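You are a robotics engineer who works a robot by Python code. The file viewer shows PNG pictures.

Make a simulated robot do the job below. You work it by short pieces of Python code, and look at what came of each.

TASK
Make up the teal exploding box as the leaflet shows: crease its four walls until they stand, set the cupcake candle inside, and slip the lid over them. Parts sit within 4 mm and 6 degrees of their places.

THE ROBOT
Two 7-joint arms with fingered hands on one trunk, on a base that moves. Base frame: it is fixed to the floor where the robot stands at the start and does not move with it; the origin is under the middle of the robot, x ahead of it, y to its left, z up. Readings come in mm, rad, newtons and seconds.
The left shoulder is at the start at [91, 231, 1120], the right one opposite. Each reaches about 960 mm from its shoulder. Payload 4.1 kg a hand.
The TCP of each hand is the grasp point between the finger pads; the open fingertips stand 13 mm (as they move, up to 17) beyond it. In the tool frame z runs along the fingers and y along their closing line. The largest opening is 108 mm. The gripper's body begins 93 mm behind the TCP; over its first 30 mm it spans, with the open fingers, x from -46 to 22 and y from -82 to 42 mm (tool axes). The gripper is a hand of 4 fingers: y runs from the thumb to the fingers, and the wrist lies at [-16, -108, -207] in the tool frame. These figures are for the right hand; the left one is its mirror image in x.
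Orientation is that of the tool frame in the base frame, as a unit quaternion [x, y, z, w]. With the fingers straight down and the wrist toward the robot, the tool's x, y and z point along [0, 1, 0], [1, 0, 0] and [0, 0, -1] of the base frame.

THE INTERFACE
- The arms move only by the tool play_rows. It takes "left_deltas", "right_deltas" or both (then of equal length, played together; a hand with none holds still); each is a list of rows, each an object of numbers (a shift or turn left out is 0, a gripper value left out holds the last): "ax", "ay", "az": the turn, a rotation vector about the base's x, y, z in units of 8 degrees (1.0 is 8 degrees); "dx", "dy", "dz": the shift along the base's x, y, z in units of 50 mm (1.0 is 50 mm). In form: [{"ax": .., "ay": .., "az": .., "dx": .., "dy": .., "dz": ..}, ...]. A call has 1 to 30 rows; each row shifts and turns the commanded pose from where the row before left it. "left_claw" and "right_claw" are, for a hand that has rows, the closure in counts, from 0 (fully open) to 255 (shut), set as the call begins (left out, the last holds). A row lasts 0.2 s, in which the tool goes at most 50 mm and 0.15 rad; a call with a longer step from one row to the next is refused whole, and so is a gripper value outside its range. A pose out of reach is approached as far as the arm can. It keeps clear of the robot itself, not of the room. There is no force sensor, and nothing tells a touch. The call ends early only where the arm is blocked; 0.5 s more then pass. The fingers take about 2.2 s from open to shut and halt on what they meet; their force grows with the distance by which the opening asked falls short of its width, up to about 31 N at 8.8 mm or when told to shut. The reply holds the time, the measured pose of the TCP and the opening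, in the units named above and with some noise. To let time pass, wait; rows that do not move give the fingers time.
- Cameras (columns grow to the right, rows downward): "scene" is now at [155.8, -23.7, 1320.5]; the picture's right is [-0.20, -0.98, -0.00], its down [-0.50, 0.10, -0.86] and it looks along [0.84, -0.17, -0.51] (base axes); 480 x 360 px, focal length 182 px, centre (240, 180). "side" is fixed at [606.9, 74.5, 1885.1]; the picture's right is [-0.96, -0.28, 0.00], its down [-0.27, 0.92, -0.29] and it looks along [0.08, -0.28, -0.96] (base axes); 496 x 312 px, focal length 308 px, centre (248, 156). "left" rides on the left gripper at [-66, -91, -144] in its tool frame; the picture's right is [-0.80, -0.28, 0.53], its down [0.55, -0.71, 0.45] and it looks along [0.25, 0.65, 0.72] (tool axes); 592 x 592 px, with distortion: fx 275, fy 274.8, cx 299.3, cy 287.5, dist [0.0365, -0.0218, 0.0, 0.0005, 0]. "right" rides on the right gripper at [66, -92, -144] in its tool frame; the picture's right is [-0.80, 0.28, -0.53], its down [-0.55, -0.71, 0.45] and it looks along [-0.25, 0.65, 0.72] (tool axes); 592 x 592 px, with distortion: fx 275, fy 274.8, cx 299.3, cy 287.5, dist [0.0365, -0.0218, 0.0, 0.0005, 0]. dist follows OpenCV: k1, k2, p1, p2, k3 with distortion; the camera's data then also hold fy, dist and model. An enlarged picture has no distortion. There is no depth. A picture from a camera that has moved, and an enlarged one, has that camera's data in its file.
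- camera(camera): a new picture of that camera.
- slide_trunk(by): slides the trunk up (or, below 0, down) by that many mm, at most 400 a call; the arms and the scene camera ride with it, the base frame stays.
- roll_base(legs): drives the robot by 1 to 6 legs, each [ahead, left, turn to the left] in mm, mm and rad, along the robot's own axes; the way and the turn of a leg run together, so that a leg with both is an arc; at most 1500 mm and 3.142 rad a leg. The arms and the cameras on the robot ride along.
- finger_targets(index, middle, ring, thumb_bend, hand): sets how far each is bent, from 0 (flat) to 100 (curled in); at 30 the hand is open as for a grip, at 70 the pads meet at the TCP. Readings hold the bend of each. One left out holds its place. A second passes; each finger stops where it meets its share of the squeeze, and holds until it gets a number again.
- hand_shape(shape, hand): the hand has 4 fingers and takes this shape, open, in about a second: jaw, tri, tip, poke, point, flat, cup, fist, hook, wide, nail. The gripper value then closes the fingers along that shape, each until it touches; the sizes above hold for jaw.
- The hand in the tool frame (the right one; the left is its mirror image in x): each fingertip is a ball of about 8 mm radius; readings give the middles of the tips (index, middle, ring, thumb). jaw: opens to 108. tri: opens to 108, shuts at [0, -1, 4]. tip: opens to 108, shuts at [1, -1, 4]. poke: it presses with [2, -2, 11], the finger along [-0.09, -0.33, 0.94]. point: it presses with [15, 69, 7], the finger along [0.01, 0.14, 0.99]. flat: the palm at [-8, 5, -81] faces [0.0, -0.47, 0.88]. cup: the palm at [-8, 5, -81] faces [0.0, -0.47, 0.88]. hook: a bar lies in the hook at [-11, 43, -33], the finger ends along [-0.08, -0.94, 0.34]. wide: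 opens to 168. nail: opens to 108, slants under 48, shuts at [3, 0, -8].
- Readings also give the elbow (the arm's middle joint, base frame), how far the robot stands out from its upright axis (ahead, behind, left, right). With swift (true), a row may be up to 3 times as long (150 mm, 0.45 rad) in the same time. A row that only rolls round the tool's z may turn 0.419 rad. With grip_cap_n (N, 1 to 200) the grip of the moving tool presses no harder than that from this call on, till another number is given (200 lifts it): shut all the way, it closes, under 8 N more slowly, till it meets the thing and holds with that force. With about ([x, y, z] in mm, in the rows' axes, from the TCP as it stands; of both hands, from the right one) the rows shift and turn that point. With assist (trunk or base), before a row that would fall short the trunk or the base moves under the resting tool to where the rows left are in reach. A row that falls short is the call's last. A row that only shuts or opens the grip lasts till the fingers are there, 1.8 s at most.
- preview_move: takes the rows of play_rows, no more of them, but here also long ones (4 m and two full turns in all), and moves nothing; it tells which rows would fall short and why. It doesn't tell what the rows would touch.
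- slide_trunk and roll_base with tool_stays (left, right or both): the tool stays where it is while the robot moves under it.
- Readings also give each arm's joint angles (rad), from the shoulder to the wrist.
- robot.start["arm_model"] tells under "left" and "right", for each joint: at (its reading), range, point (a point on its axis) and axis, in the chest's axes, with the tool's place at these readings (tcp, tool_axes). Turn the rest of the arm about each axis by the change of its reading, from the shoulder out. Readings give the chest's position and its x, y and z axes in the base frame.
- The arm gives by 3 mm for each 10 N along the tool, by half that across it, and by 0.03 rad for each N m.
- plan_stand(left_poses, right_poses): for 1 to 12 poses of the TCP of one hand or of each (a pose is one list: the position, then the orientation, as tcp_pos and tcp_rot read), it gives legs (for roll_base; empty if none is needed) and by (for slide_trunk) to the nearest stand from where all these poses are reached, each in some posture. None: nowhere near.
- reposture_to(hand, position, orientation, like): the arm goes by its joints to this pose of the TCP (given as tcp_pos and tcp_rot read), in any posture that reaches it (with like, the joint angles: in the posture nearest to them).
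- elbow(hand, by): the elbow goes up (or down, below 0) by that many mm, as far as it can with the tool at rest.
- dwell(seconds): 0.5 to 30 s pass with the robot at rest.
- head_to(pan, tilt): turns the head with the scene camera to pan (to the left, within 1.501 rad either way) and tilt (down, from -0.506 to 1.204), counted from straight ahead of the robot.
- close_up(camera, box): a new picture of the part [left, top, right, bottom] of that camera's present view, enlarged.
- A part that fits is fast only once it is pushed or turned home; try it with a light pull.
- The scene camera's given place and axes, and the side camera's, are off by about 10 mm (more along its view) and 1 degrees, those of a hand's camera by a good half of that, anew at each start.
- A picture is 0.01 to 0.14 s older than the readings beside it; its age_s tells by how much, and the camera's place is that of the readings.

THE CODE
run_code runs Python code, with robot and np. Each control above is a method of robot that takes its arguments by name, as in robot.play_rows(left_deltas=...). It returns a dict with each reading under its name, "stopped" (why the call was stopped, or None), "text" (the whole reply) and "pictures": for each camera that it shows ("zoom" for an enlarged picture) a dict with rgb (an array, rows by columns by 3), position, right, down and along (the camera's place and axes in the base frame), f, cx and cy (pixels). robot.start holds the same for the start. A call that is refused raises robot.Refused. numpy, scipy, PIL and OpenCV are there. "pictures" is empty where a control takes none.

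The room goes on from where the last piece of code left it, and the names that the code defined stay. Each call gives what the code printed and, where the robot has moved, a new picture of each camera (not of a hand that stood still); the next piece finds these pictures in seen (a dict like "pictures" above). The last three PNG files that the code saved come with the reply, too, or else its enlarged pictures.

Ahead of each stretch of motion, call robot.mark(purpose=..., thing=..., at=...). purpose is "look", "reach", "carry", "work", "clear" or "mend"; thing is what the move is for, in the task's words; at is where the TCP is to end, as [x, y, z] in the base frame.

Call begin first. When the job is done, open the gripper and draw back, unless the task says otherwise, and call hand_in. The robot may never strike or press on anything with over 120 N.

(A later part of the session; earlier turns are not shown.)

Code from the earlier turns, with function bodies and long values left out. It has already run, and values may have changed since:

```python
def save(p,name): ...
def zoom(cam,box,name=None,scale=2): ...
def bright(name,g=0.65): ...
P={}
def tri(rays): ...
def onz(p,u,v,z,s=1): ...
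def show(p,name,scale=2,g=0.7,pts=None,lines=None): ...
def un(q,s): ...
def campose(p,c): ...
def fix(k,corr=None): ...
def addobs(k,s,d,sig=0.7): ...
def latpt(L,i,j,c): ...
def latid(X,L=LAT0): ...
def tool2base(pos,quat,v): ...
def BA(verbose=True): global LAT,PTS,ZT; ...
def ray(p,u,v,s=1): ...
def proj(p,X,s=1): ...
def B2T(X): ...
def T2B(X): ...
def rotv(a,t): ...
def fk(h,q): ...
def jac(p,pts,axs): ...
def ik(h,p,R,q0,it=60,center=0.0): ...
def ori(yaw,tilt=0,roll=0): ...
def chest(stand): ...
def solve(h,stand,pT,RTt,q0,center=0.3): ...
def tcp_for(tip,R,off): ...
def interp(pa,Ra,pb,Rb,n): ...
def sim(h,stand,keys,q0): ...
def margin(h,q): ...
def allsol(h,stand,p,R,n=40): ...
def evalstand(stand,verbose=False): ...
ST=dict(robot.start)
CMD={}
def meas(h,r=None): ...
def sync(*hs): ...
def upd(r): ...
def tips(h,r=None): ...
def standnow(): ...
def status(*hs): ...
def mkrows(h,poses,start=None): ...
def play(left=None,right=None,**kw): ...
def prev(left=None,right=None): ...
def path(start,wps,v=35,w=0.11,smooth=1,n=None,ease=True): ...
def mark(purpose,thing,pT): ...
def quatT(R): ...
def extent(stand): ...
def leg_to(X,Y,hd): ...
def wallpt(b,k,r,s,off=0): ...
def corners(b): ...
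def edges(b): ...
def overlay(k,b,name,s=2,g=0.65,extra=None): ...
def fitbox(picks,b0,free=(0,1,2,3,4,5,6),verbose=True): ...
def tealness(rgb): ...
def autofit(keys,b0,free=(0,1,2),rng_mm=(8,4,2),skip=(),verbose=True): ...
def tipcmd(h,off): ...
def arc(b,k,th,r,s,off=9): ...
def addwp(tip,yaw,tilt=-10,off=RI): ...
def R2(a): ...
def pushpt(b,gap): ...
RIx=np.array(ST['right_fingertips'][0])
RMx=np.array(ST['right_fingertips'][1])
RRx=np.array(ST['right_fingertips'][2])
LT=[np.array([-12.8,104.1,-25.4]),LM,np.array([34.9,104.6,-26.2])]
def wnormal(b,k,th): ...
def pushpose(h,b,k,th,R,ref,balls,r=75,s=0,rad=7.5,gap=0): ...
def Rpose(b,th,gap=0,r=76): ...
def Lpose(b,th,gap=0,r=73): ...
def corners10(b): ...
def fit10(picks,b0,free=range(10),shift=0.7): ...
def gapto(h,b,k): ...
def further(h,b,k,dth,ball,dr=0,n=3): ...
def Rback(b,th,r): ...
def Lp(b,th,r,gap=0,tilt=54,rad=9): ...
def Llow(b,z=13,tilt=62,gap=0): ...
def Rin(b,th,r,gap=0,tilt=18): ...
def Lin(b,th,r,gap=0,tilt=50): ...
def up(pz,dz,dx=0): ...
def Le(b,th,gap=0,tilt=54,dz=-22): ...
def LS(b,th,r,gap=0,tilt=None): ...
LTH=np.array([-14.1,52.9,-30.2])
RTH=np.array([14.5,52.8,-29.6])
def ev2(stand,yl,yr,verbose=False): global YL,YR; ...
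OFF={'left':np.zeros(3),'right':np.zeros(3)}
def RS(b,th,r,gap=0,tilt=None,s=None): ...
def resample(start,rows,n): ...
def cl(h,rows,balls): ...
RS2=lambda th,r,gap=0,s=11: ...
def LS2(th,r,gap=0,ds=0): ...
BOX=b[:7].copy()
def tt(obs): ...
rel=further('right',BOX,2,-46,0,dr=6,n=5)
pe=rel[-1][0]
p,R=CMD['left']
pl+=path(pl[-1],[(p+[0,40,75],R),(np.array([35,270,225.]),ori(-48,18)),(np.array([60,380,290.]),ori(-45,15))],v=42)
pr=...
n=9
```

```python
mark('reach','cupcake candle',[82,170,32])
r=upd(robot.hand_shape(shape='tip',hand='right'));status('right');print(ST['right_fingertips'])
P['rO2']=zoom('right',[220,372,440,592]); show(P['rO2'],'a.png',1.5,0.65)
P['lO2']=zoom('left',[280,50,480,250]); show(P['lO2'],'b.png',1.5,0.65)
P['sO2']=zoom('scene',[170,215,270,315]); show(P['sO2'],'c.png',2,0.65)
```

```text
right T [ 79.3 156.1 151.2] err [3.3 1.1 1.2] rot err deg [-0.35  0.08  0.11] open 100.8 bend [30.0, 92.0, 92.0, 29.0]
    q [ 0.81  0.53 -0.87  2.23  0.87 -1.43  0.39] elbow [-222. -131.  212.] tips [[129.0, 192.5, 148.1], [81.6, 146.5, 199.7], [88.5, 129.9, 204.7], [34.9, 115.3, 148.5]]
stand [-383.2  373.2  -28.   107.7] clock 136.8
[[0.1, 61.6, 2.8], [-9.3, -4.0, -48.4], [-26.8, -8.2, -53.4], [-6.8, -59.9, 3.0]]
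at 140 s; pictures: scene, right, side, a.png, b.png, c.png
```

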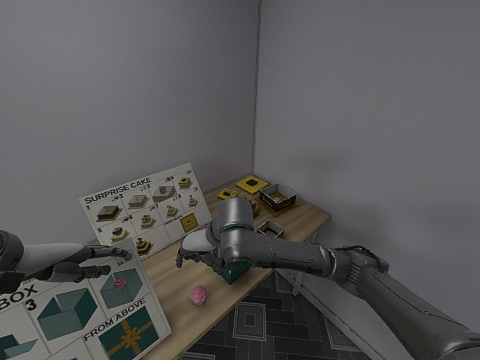

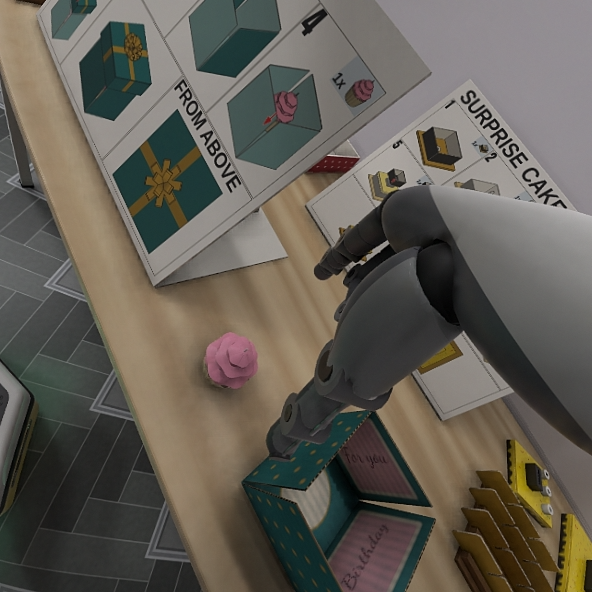

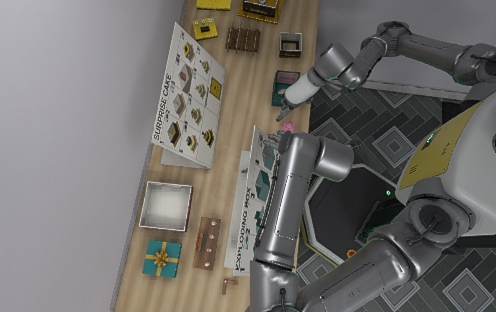

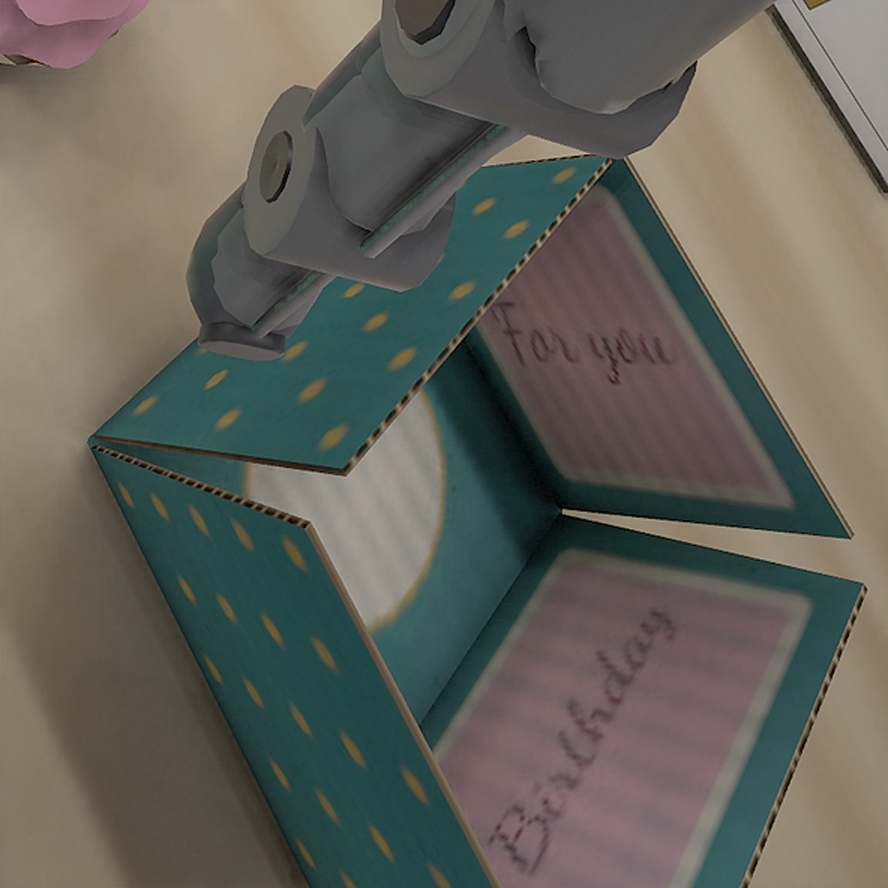

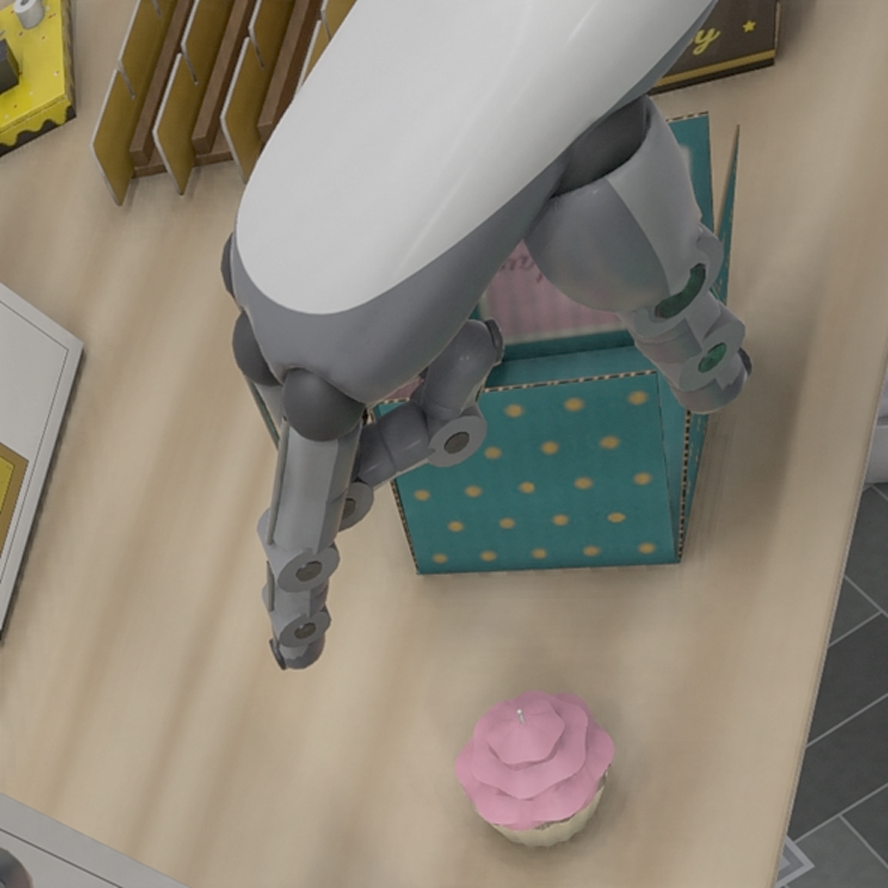

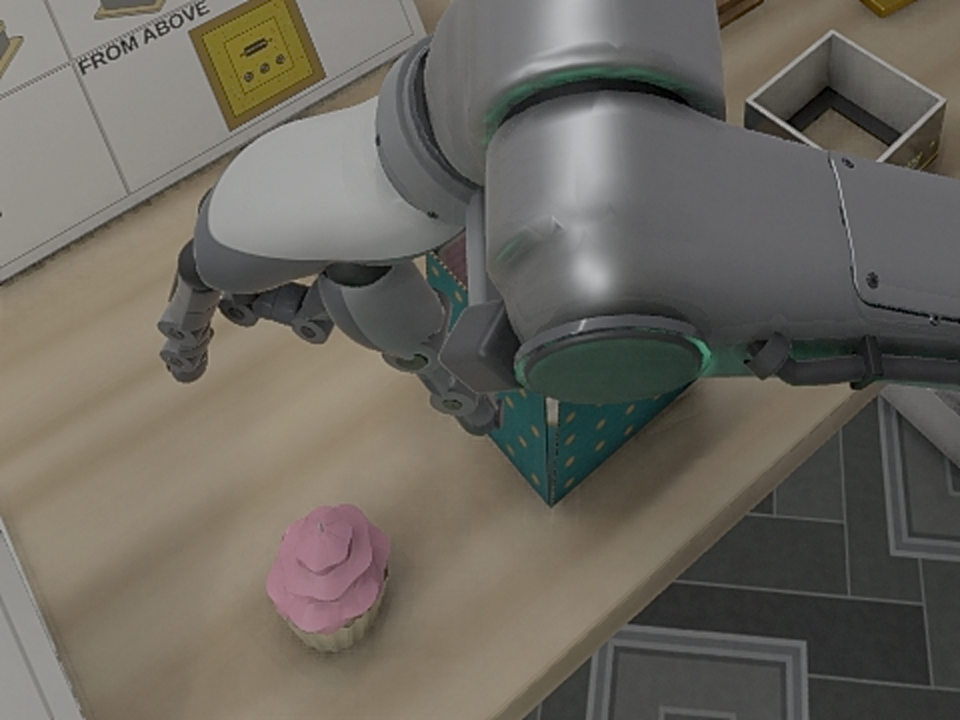

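```python
p,R=meas('right')
HUB={}
for n,a,c in [('mDIP',(456,442),(308,331)),('mPIP',(350,507),(236,313)),('iPIP',(309,571),(176,334)),('iDIP',(305,630),(176,366)),('tMCP',(680,294),(408,361)),('tIP',(711,357),(453,403))]:
    X,e=tt([('lO2',a,1.5),('sO2',c,2)]);HUB[n]=R.T@(X-p);print(n,X.round(1),HUB[n].round(1),e)
b=fit10([('rO2',1.5,{'HM':(90,443),'H+':(345,473),'M-':(308,523),'H-':(612,158),'F+':(622,157),'F-':(852,537),'B+':(865,585),'BF':(562,511)}),
  ('lO2',1.5,{'HM':(681,562),'FH':(418,574),'H+':(656,373),'H-':(376,403),'B-':(708,113),'M+':(739,126)}),('sO2',2,{'HM':(551,506)})],[103,15,92,95,87,90,90],free=range(7))
BOX=b[:7].copy()
P['rO3']=zoom('right',[185,315,275,405]); show(P['rO3'],'a.png',1.5,0.65)
P['lO3']=zoom('left',[370,195,430,255]); show(P['lO3'],'b.png',1.5,0.65)
P['sO3']=zoom('scene',[180,275,220,315]); show(P['sO3'],'c.png',2,0.65)
```

```text
mDIP [ 83.9 157.8 185.9] [ -1.4   4.5 -34.7] [0.5, 0.5]
mPIP [106.9 176.2 187.9] [ -0.1  34.  -36.9] [0.1, 0.1]
iPIP [110.2 198.4 192.9] [ 15.8  49.7 -42. ] [0.5, 0.5]
iDIP [118.1 199.8 166.7] [ 12.3  57.  -15.8] [1.4, 1.4]
tMCP [ 34.7 141.3 207.6] [ 14.1 -45.  -56.3] [0.6, 0.6]
tIP [ 31.2 127.2 171.9] [  4.9 -56.  -20.4] [0.6, 0.6]
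box [105.3  22.5  92.2  92.3  86.8  88.4  90.7   0.    0.    0. ] sd [0.5 0.7 0.2 0.2 0.4 0.4 0.5] 
   res [ 0.6 -0.4 -0.1  0.1 -0.4  0.5 -0.2  0.  -0.3 -1.1  0.4  0.4  0.6  0.2 -0.7  0.1 -1.6 -0.2  0.7 -0.4  0.2 -0.2  1.2  0.4 -0.4  0.7 -0.7  0.4 -0.1 -0.1]
at 145 s; pictures: a.png, b.png, c.png
```

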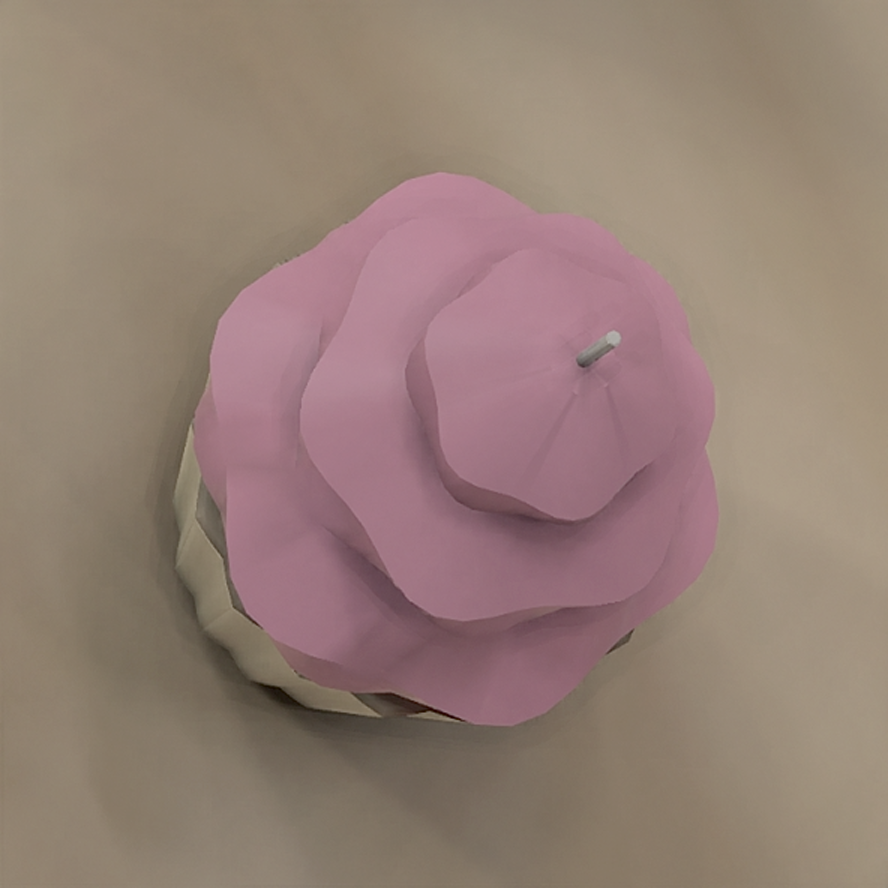

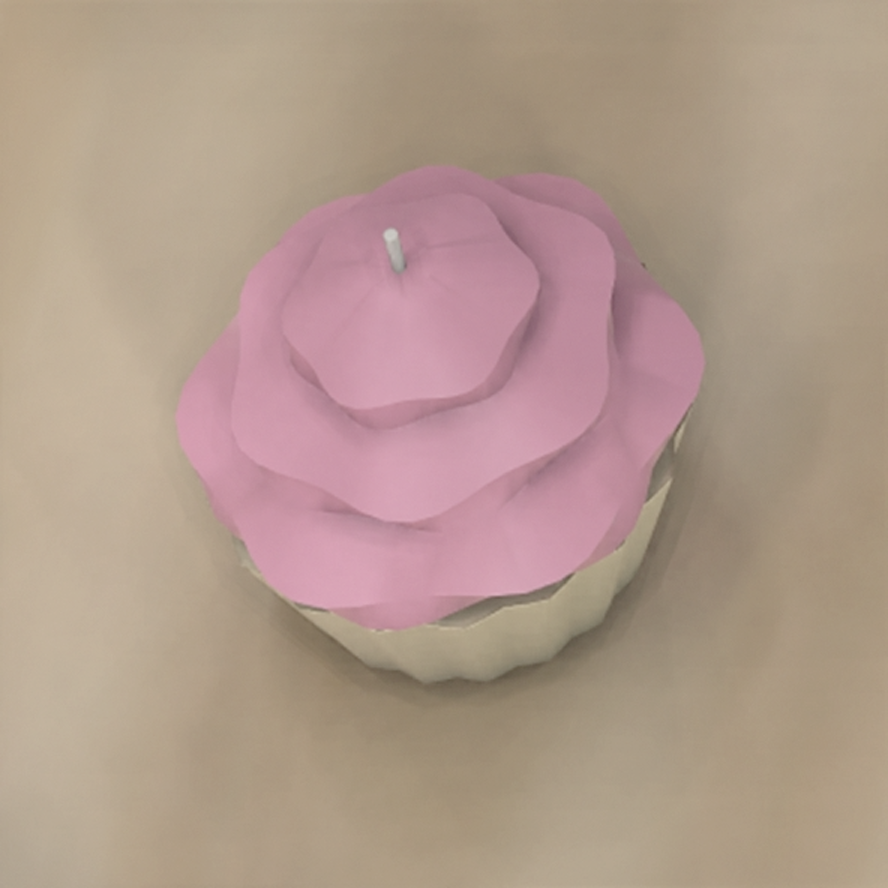

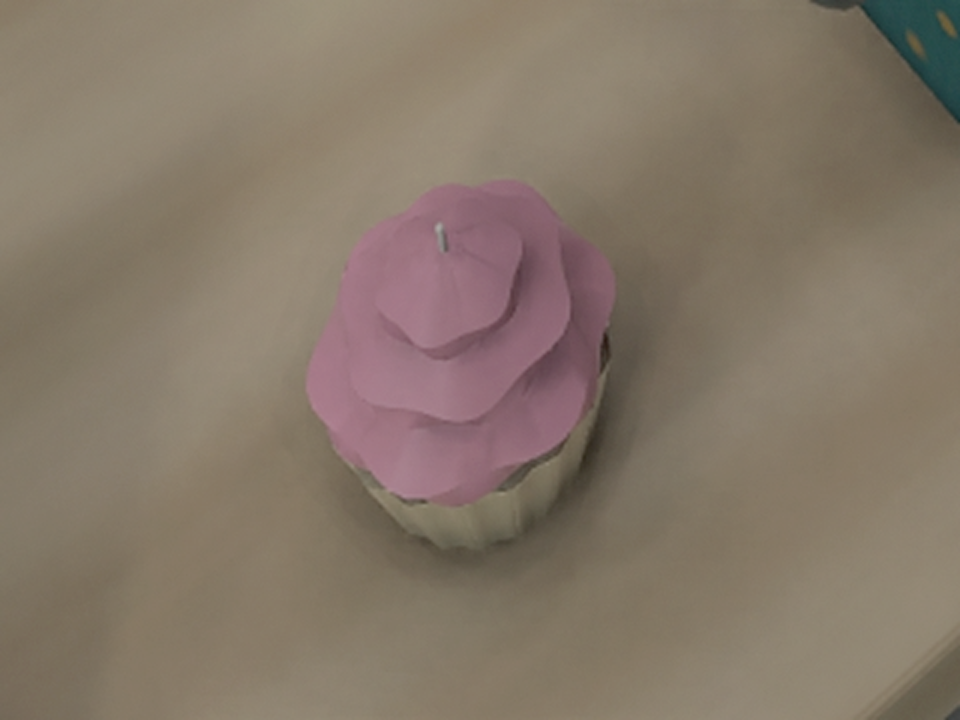

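```python
W1,e=tt([('rO3',(613,339),1.5),('lO3',(391,234),1.5),('sO3',(439,226),2)]);print('wick top',W1.round(1),e)
W0,e=tt([('rO3',(584,359),1.5),('lO3',(398,267),1.5),('sO3',(443,249),2)]);print('wick base',W0.round(1),e)
for k,q,s in [('rO3',(613,339),1.5),('lO3',(391,234),1.5),('sO3',(439,226),2)]: print(k,B2T(onz(fix(k),q[0],q[1],780+67.5,s)).round(1))
r=upd(robot.finger_targets(index=41,thumb_bend=41,middle=100,ring=100,hand='right'));status('right');print(ST['right_fingertips'])
P['lO4']=zoom('left',[300,70,460,230]); show(P['lO4'],'a.png',1.5,0.65)
P['sO4']=zoom('scene',[170,225,240,277]); show(P['sO4'],'b.png',2,0.65)
```

```text
wick top [ 80.1 170.6  72.1] [0.2, 0.9, 0.7]
wick base [ 80.2 170.7  65.3] [0.2, 1.0, 0.9]
rO3 [ 82.5 171.2  67.5]
lO3 [ 82.  167.6  67.5]
sO3 [ 81.9 170.1  67.5]
right T [ 78.9 155.1 148.8] err [ 2.9  0.1 -1.2] rot err deg [-0.26  0.02  0.11] open 79.8 bend [41.0, 100.0, 100.0, 42.0]
    q [ 0.81  0.54 -0.87  2.23  0.87 -1.43  0.39] elbow [-226. -132.  213.] tips [[110.8, 190.1, 144.7], [79.6, 143.6, 210.3], [85.6, 127.3, 216.3], [44.0, 123.7, 146.5]]
stand [-383.2  373.3  -28.   107.6] clock 148.5
[[9.4, 46.4, 3.9], [-10.0, -6.4, -61.4], [-26.7, -11.1, -67.4], [-4.8, -46.7, 2.5]]
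at 149 s; pictures: scene, right, side, a.png, b.png
```

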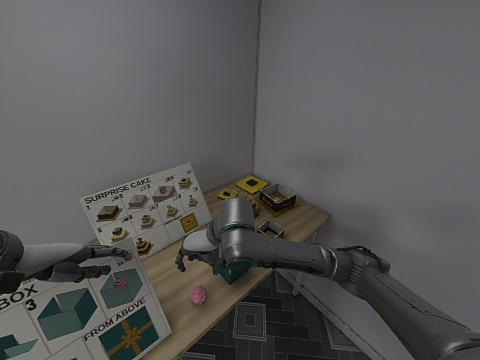

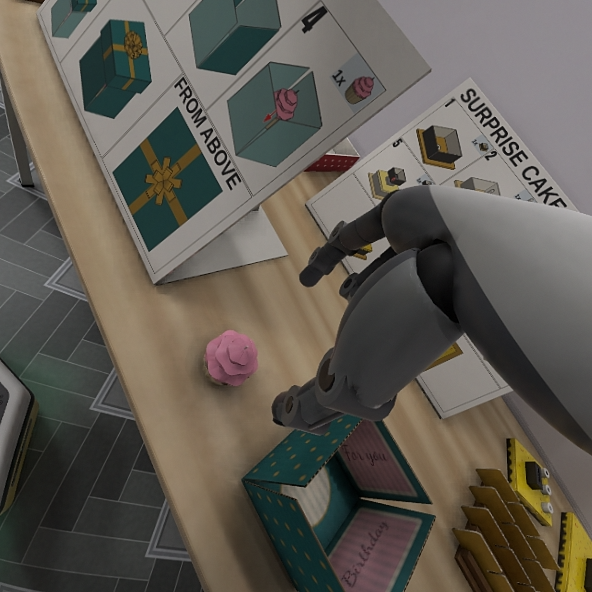

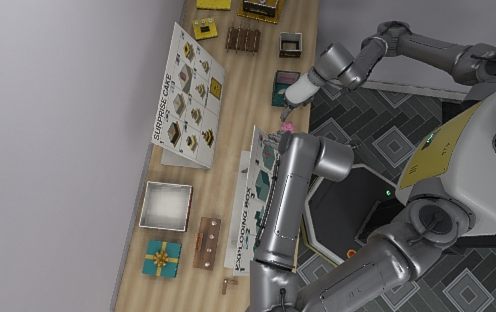

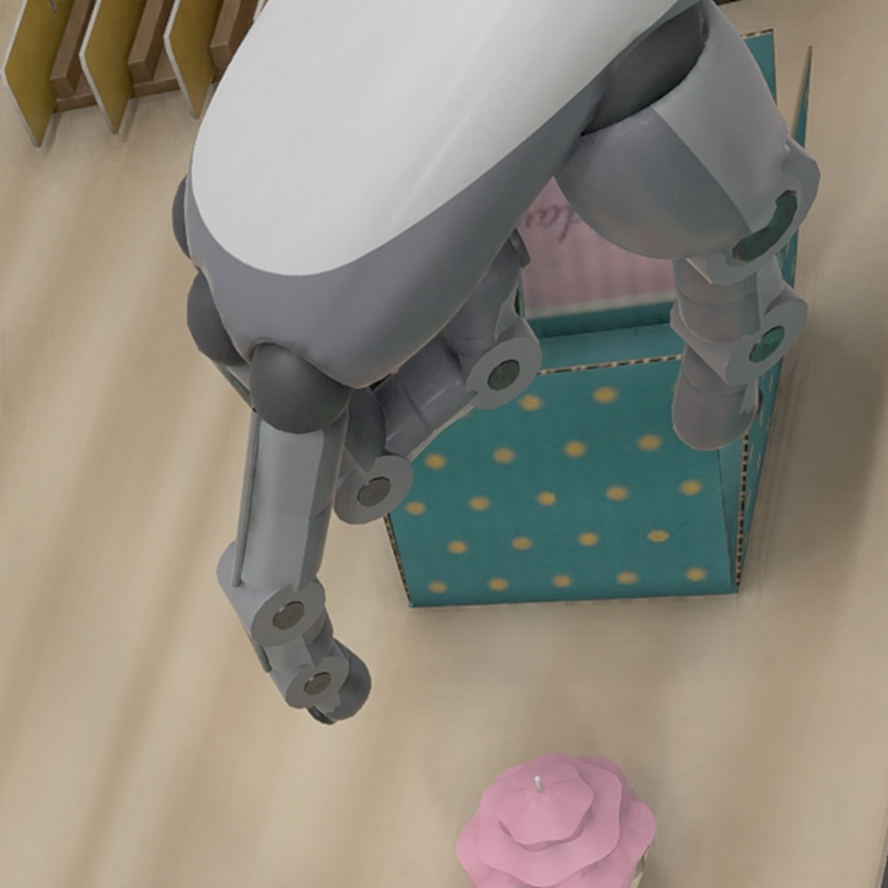

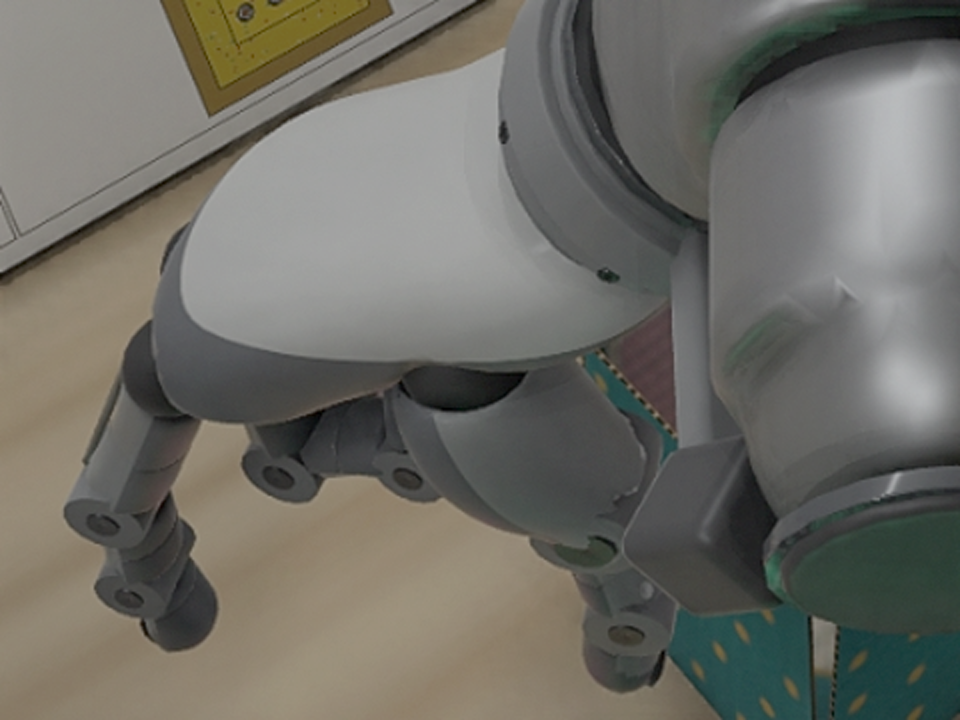

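```python
p,R=meas('right')
for n,a,c in [('mDIP',(504,375),(407,477)),('mPIP',(374,492),(279,476)),('iPIP',(288,616),(102,524)),('iDIP',(316,684),(128,598)),('tMCP',(766,228),(586,550)),('tIP',(766,345),(625,635)),('iMCP',(300,385),(160,365))]:
    X,e=tt([('lO4',a,1.5),('sO4',c,2)]);HUB[n]=R.T@(X-p);print(n,X.round(1),HUB[n].round(1),e)
r=upd(robot.camera(camera='right'));print(r['text'][:1500])
```

```text
mDIP [ 75.1 150.5 194.9] [ -1.7  -5.9 -46.1] [0.4, 0.4]
mPIP [ 99.  167.8 185.3] [ -1.7  23.6 -36.5] [0.4, 0.4]
iPIP [106.7 201.1 192.5] [ 20.6  49.4 -43.9] [0.6, 0.6]
iDIP [108.4 199.9 165.2] [ 18.7  50.2 -16.6] [0.7, 0.7]
tMCP [ 31.3 135.3 207. ] [ 11.8 -50.3 -58.1] [0.6, 0.6]
tIP [ 32.8 128.5 171.2] [  5.6 -53.  -22.2] [0.7, 0.7]
iMCP [ 95.7 185.8 238.3] [ 14.6  31.4 -89.6] [0.1, 0.1]
taken
at 149 s; pictures: none, as the robot has not moved
```

```python
CUP=np.array([81.3,170.5,0]);MID=np.array([3.2,0,3.3]);RG=ori(40,-3)
OFF['right']=np.array([2.5,0.7,0])
pg=tcp_for(CUP+[0,0,29],RG,MID)-OFF['right']
pr=path(CMD['right'],[(pg+[0,0,60],RG),(pg,RG)],v=26)
print(pg.round(1),len(pr))
r=prev(None,pr)
if 'every row' in r['text']:
    mark('reach','cupcake candle',pg)
    r=play(right=pr,grip_cap_n=8);status('right');print(ST['right_fingertips'])
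    p,R=meas('right');print('mid',(p+R@MID).round(1))
    P['rO5']=zoom('right',[220,230,420,430]); show(P['rO5'],'a.png',1.5,0.65)
    P['lO5']=zoom('left',[350,160,460,270]); show(P['lO5'],'b.png',1.5,0.65)
    P['sO5']=zoom('scene',[170,265,230,315]); show(P['sO5'],'c.png',2,0.65)
```

```text
[ 80.7 167.2  32.3] 7
every row is in reach
right T [ 80.8 169.6  33.2] err [0.  2.4 0.9] rot err deg [-0.17  0.27 -0.55] open 79.5 bend [41.0, 100.0, 100.0, 42.0]
    q [ 0.63  0.5  -1.    2.08  0.7  -1.18  0.2 ] elbow [-273. -108.  153.] tips [[110.7, 206.4, 31.5], [80.0, 156.0, 94.2], [86.8, 139.9, 100.0], [47.9, 136.4, 28.5]]
stand [-383.2  373.2  -28.   107.7] clock 150.3
[[9.4, 46.4, 3.9], [-10.0, -6.4, -61.4], [-26.7, -11.1, -67.4], [-4.8, -46.7, 2.5]]
mid [ 78.9 172.2  29.9]
at 150 s; pictures: scene, right, side, a.png, b.png, c.png
```

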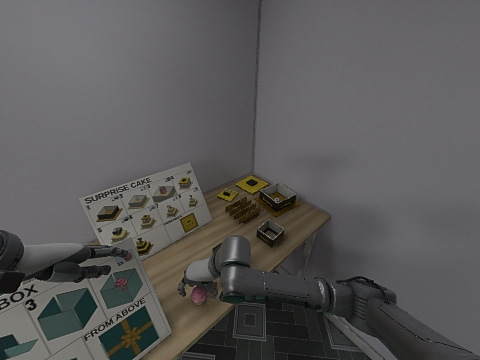

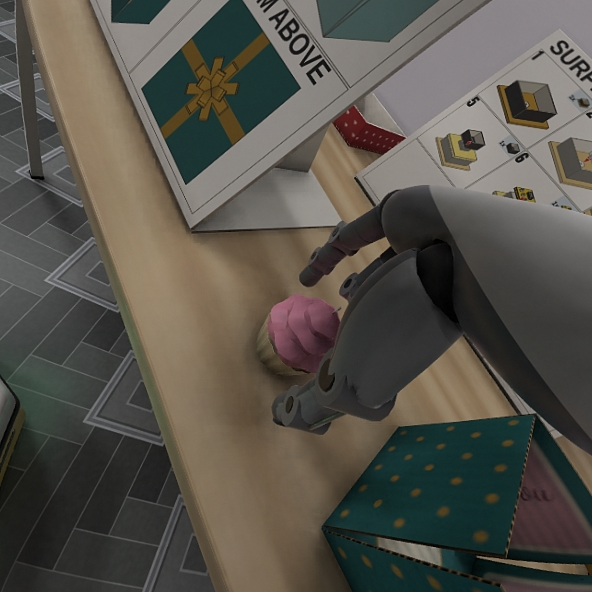

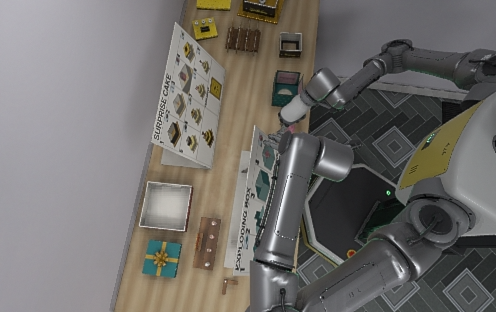

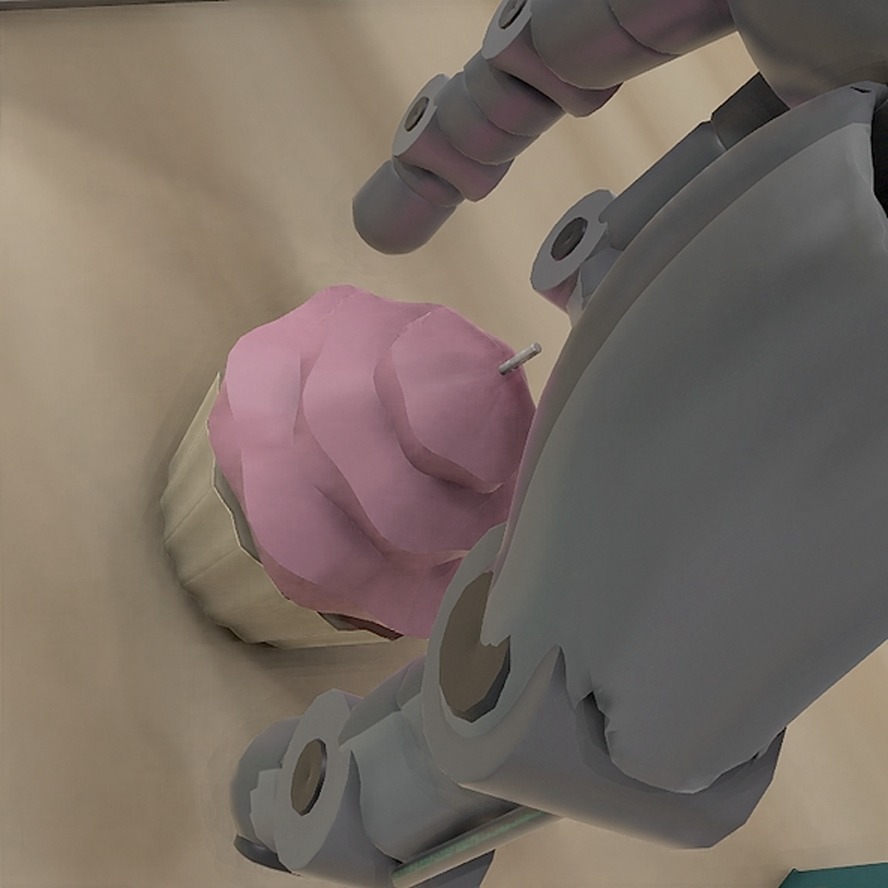

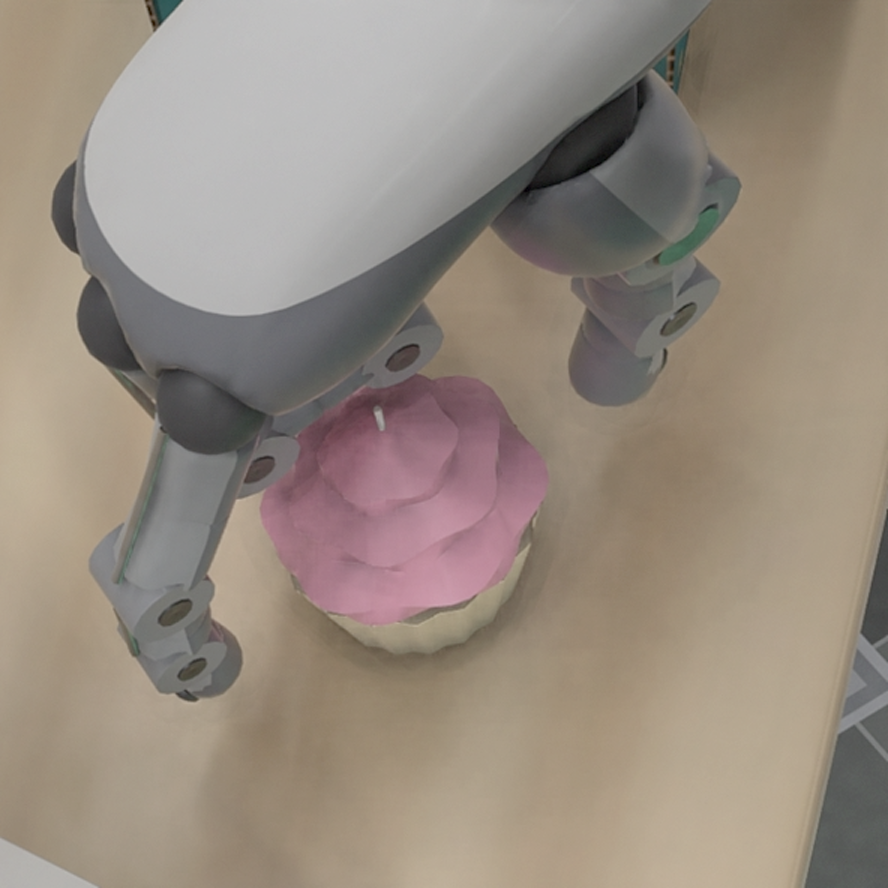

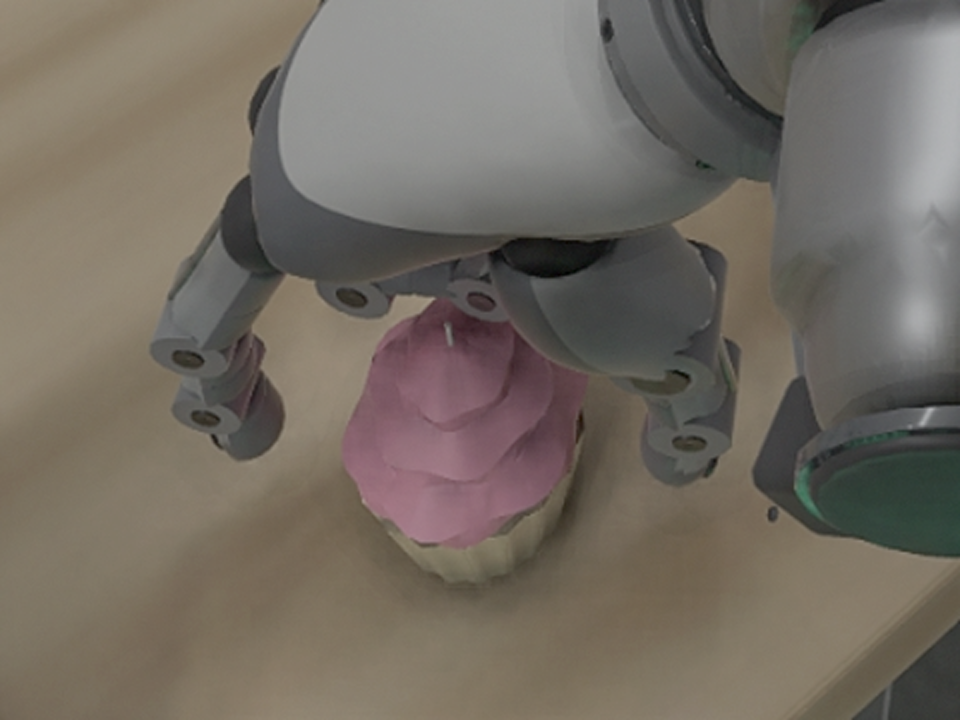

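```python
p,R=meas('right')
for n,a,c,d in [('wick top',(537,348),(378,410),(447,325)),('wick base',(504,370),(381,429),(450,343)),('index',(394,212),(207,662),(248,425)),('thumb',(292,790),(612,367),(678,450)),('mPIP',(570,238),(259,469),(351,298)),('iDIP',(418,115),(192,670),(205,417)),('tIP',(308,776),(679,319),(688,443))]:
    X,e=tt([('rO5',a,1.5),('lO5',c,1.5),('sO5',d,2)]);print(n,X.round(1),(R.T@(X-p)).round(1),e)
print(tips('right').round(1))
```

```text
wick top [ 80.9 169.8  69.5] [  0.1   1.9 -36.3] [0.3, 0.8, 0.8]
wick base [ 81.2 169.9  62.7] [  0.    1.9 -29.4] [0.2, 0.8, 0.9]
index [111.3 206.8  31.6] [ 9.3 47.1  3.9] [0.4, 1.1, 1.4]
thumb [ 48.6 137.1  28. ] [ -4.7 -45.7   3.1] [0.2, 1.5, 1.6]
mPIP [ 99.9 182.4  68.5] [ -2.2  24.5 -34.2] [0.4, 1.0, 1.0]
iDIP [108.9 215.2  48.5] [ 17.3  51.3 -12.9] [0.3, 0.9, 1.0]
tIP [ 36.2 140.2  52.6] [  5.6 -52.1 -21.8] [0.0, 0.8, 0.8]
[[110.7 206.4  31.5]
 [ 80.  156.   94.2]
 [ 86.8 139.9 100. ]
 [ 47.9 136.4  28.5]]
at 150 s; pictures: none, as the robot has not moved
```

```python
p,R=CMD['right'];d=R@np.array([-3.1,-0.5,0.7])
r=play(right=[(p+d,R)]);p,R=meas('right');print('mid',(p+R@MID).round(1))
r=upd(robot.finger_targets(index=53,thumb_bend=53,hand='right'));status('right');print(ST['right_fingertips'],r['text'][:300])
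P['rO6']=zoom('right',[220,230,420,430]); show(P['rO6'],'a.png',1.5,0.65)
P['lO6']=zoom('left',[350,160,460,270]); show(P['lO6'],'b.png',1.5,0.65)
P['sO6']=zoom('scene',[170,265,230,315]); show(P['sO6'],'c.png',2,0.65)
```

```text
mid [ 81.9 168.1  28.3]
right T [ 83.8 165.6  31.7] err [1.4 1.1 0.1] rot err deg [-0.17  0.27 -0.55] open 49.8 bend [52.0, 100.0, 100.0, 52.0]
    q [ 0.63  0.5  -0.99  2.07  0.71 -1.17  0.19] elbow [-273. -109.  156.] tips [[102.4, 193.1, 29.1], [83.0, 152.0, 92.7], [89.8, 135.9, 98.5], [61.2, 143.5, 27.1]]
stand [-383.2  373.2  -28.   107.7] clock 152.1
[[9.4, 31.7, 4.1], [-10.0, -6.4, -61.4], [-26.7, -11.1, -67.4], [-2.7, -31.7, 3.1]] clock: 152.1
left_tcp_pos: [522.4, -177.1, 1070.0]
left_tcp_rot: [0.885, 0.447, -0.061, -0.118]
left_opening: 103.6
left_shape: flat
left_bend: [0.0, 0.0, 0.0, 71.0]
left_fingertips: [[-12.5, 103.9, -26.4], [11.8, 115.2, -21.8], [35.1, 105.3, -26.1], [-14.1, 52.9, -30.2]]
left_joint angles: [1.421,
at 152 s; pictures: scene, right, side, a.png, b.png, c.png
```

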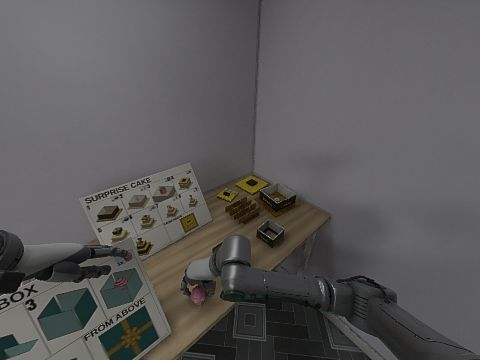

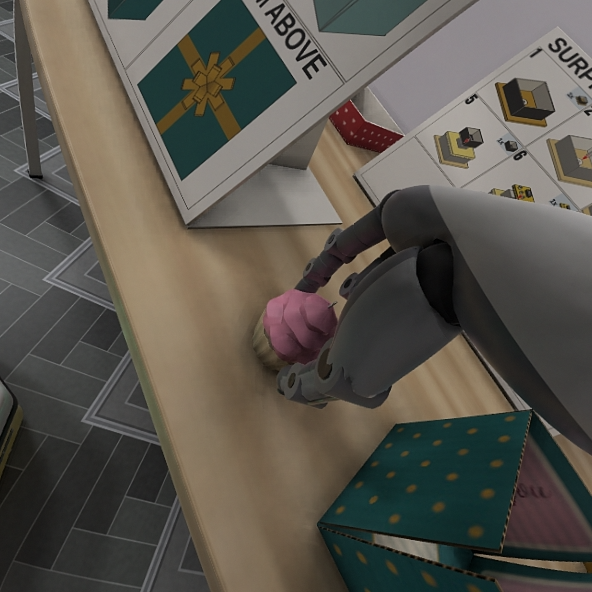

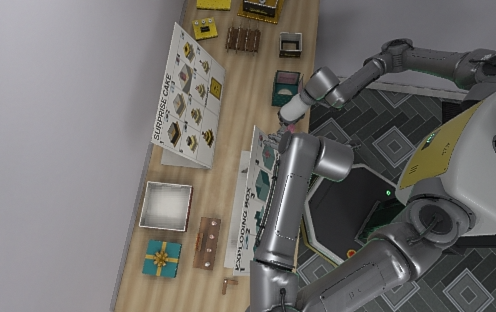

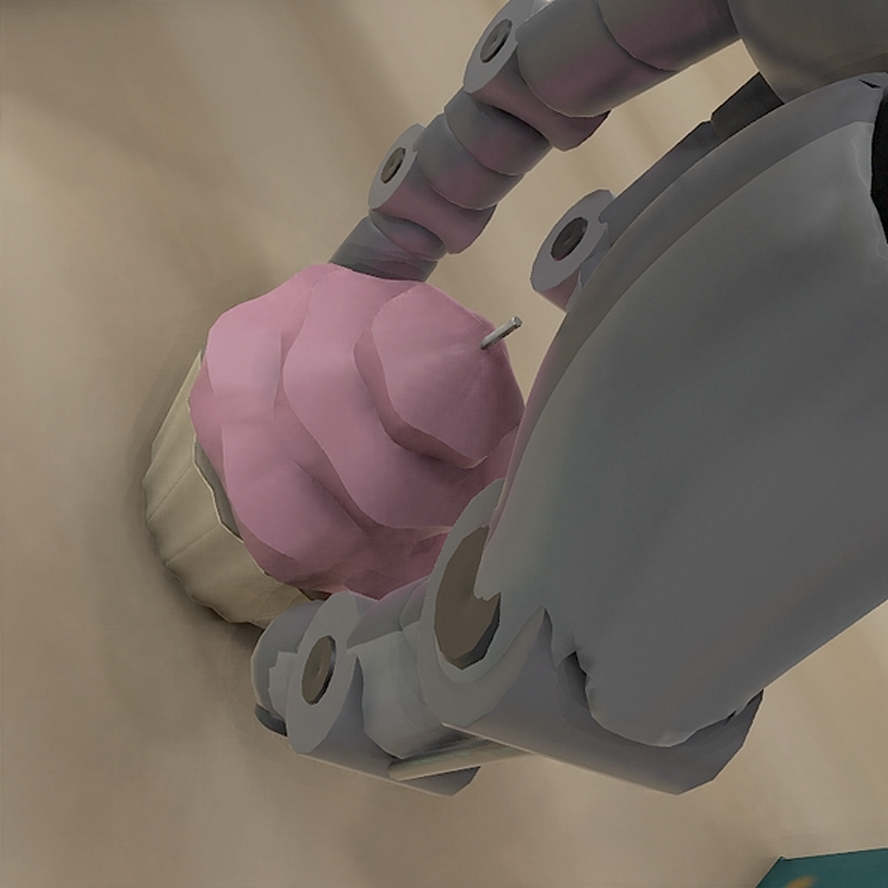

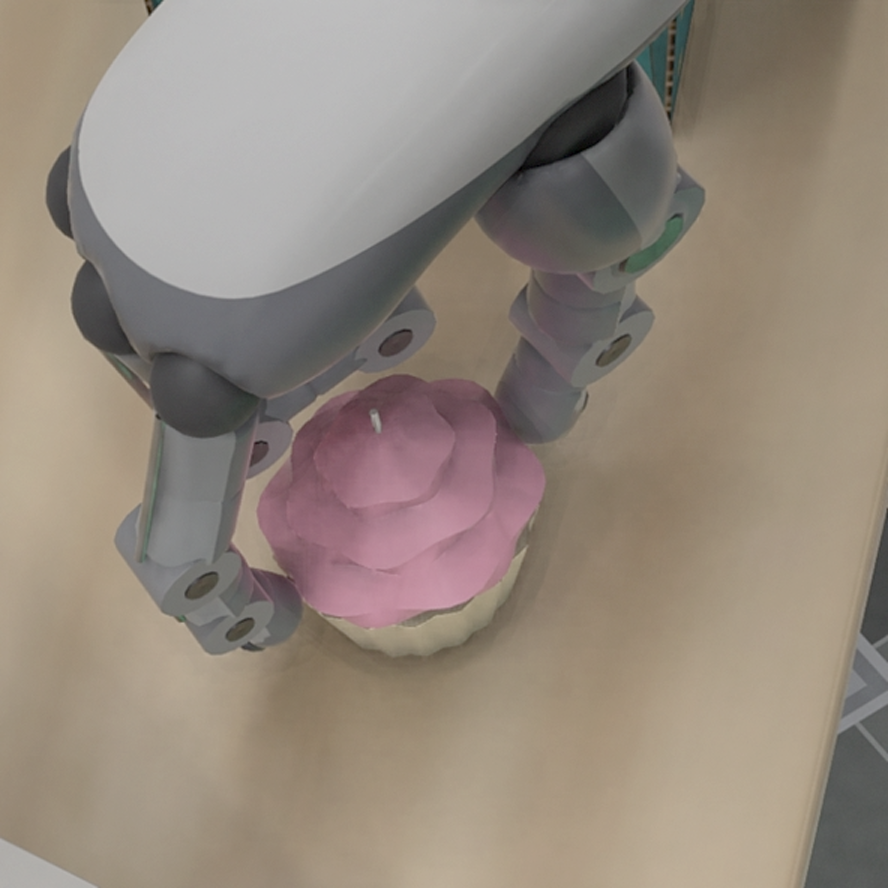

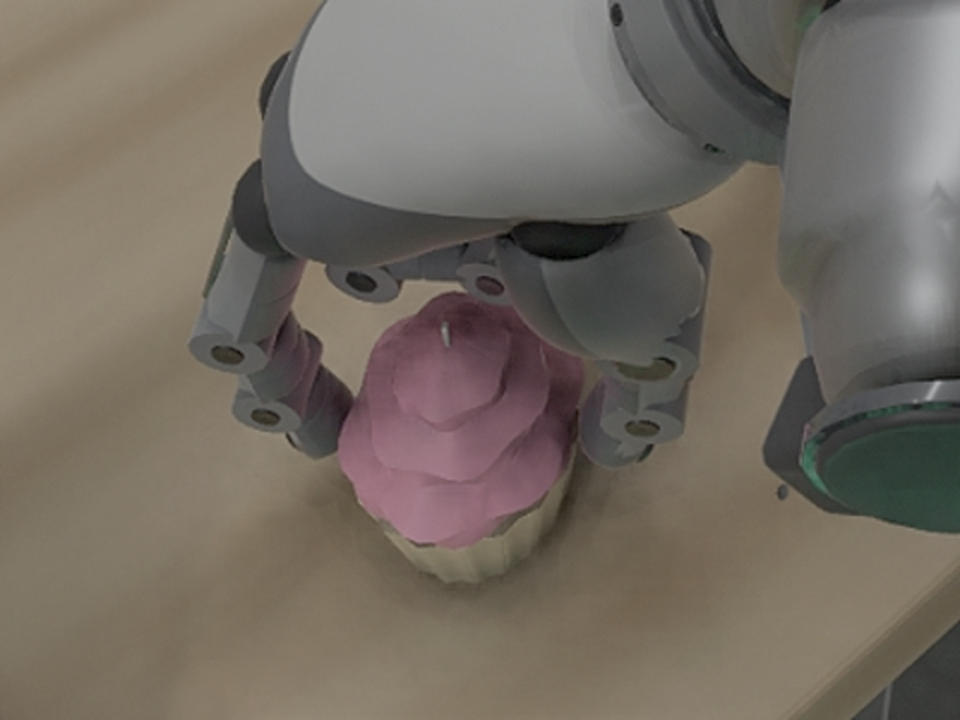

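```python
mark('carry','cupcake candle',[BOX[0],BOX[1],33])
r=upd(robot.finger_targets(index=57,thumb_bend=57,hand='right'));print(ST['right_fingertips'],ST['right_bend'],ST['right_opening'])
p,R=meas('right')
X,e=tt([('rO6',(517,322),1.5),('lO6',(373,413),1.5),('sO6',(444,325),2)]);print(X.round(1),(R.T@(X-p)).round(1),e)
X,e=tt([('rO6',(486,344),1.5),('lO6',(377,432),1.5),('sO6',(447,343),2)]);print(X.round(1),(R.T@(X-p)).round(1),e)
CB=R.T@(np.array([X[0],X[1],0])-p);print('cupcake base in tool',CB.round(1))
P['rO7']=zoom('right',[220,230,420,430]); show(P['rO7'],'a.png',1.5,0.65)
P['rO8']=zoom('right',[300,380,592,592]); show(P['rO8'],'b.png',1.5,0.65)
```

```text
[[9.0, 32.1, 4.2], [-10.0, -6.4, -61.4], [-26.7, -11.1, -67.4], [-2.2, -28.9, 3.2]] [51.0, 100.0, 100.0, 56.0] 47.4
[ 81.5 170.5  68.8] [  6.2   3.  -36.7] [0.9, 1.3, 0.5]
[ 81.5 170.7  62.3] [  6.3   2.9 -30.2] [0.7, 1.2, 0.6]
cupcake base in tool [ 6.2 -0.  32. ]
at 153 s; pictures: scene, side, a.png, b.png
```

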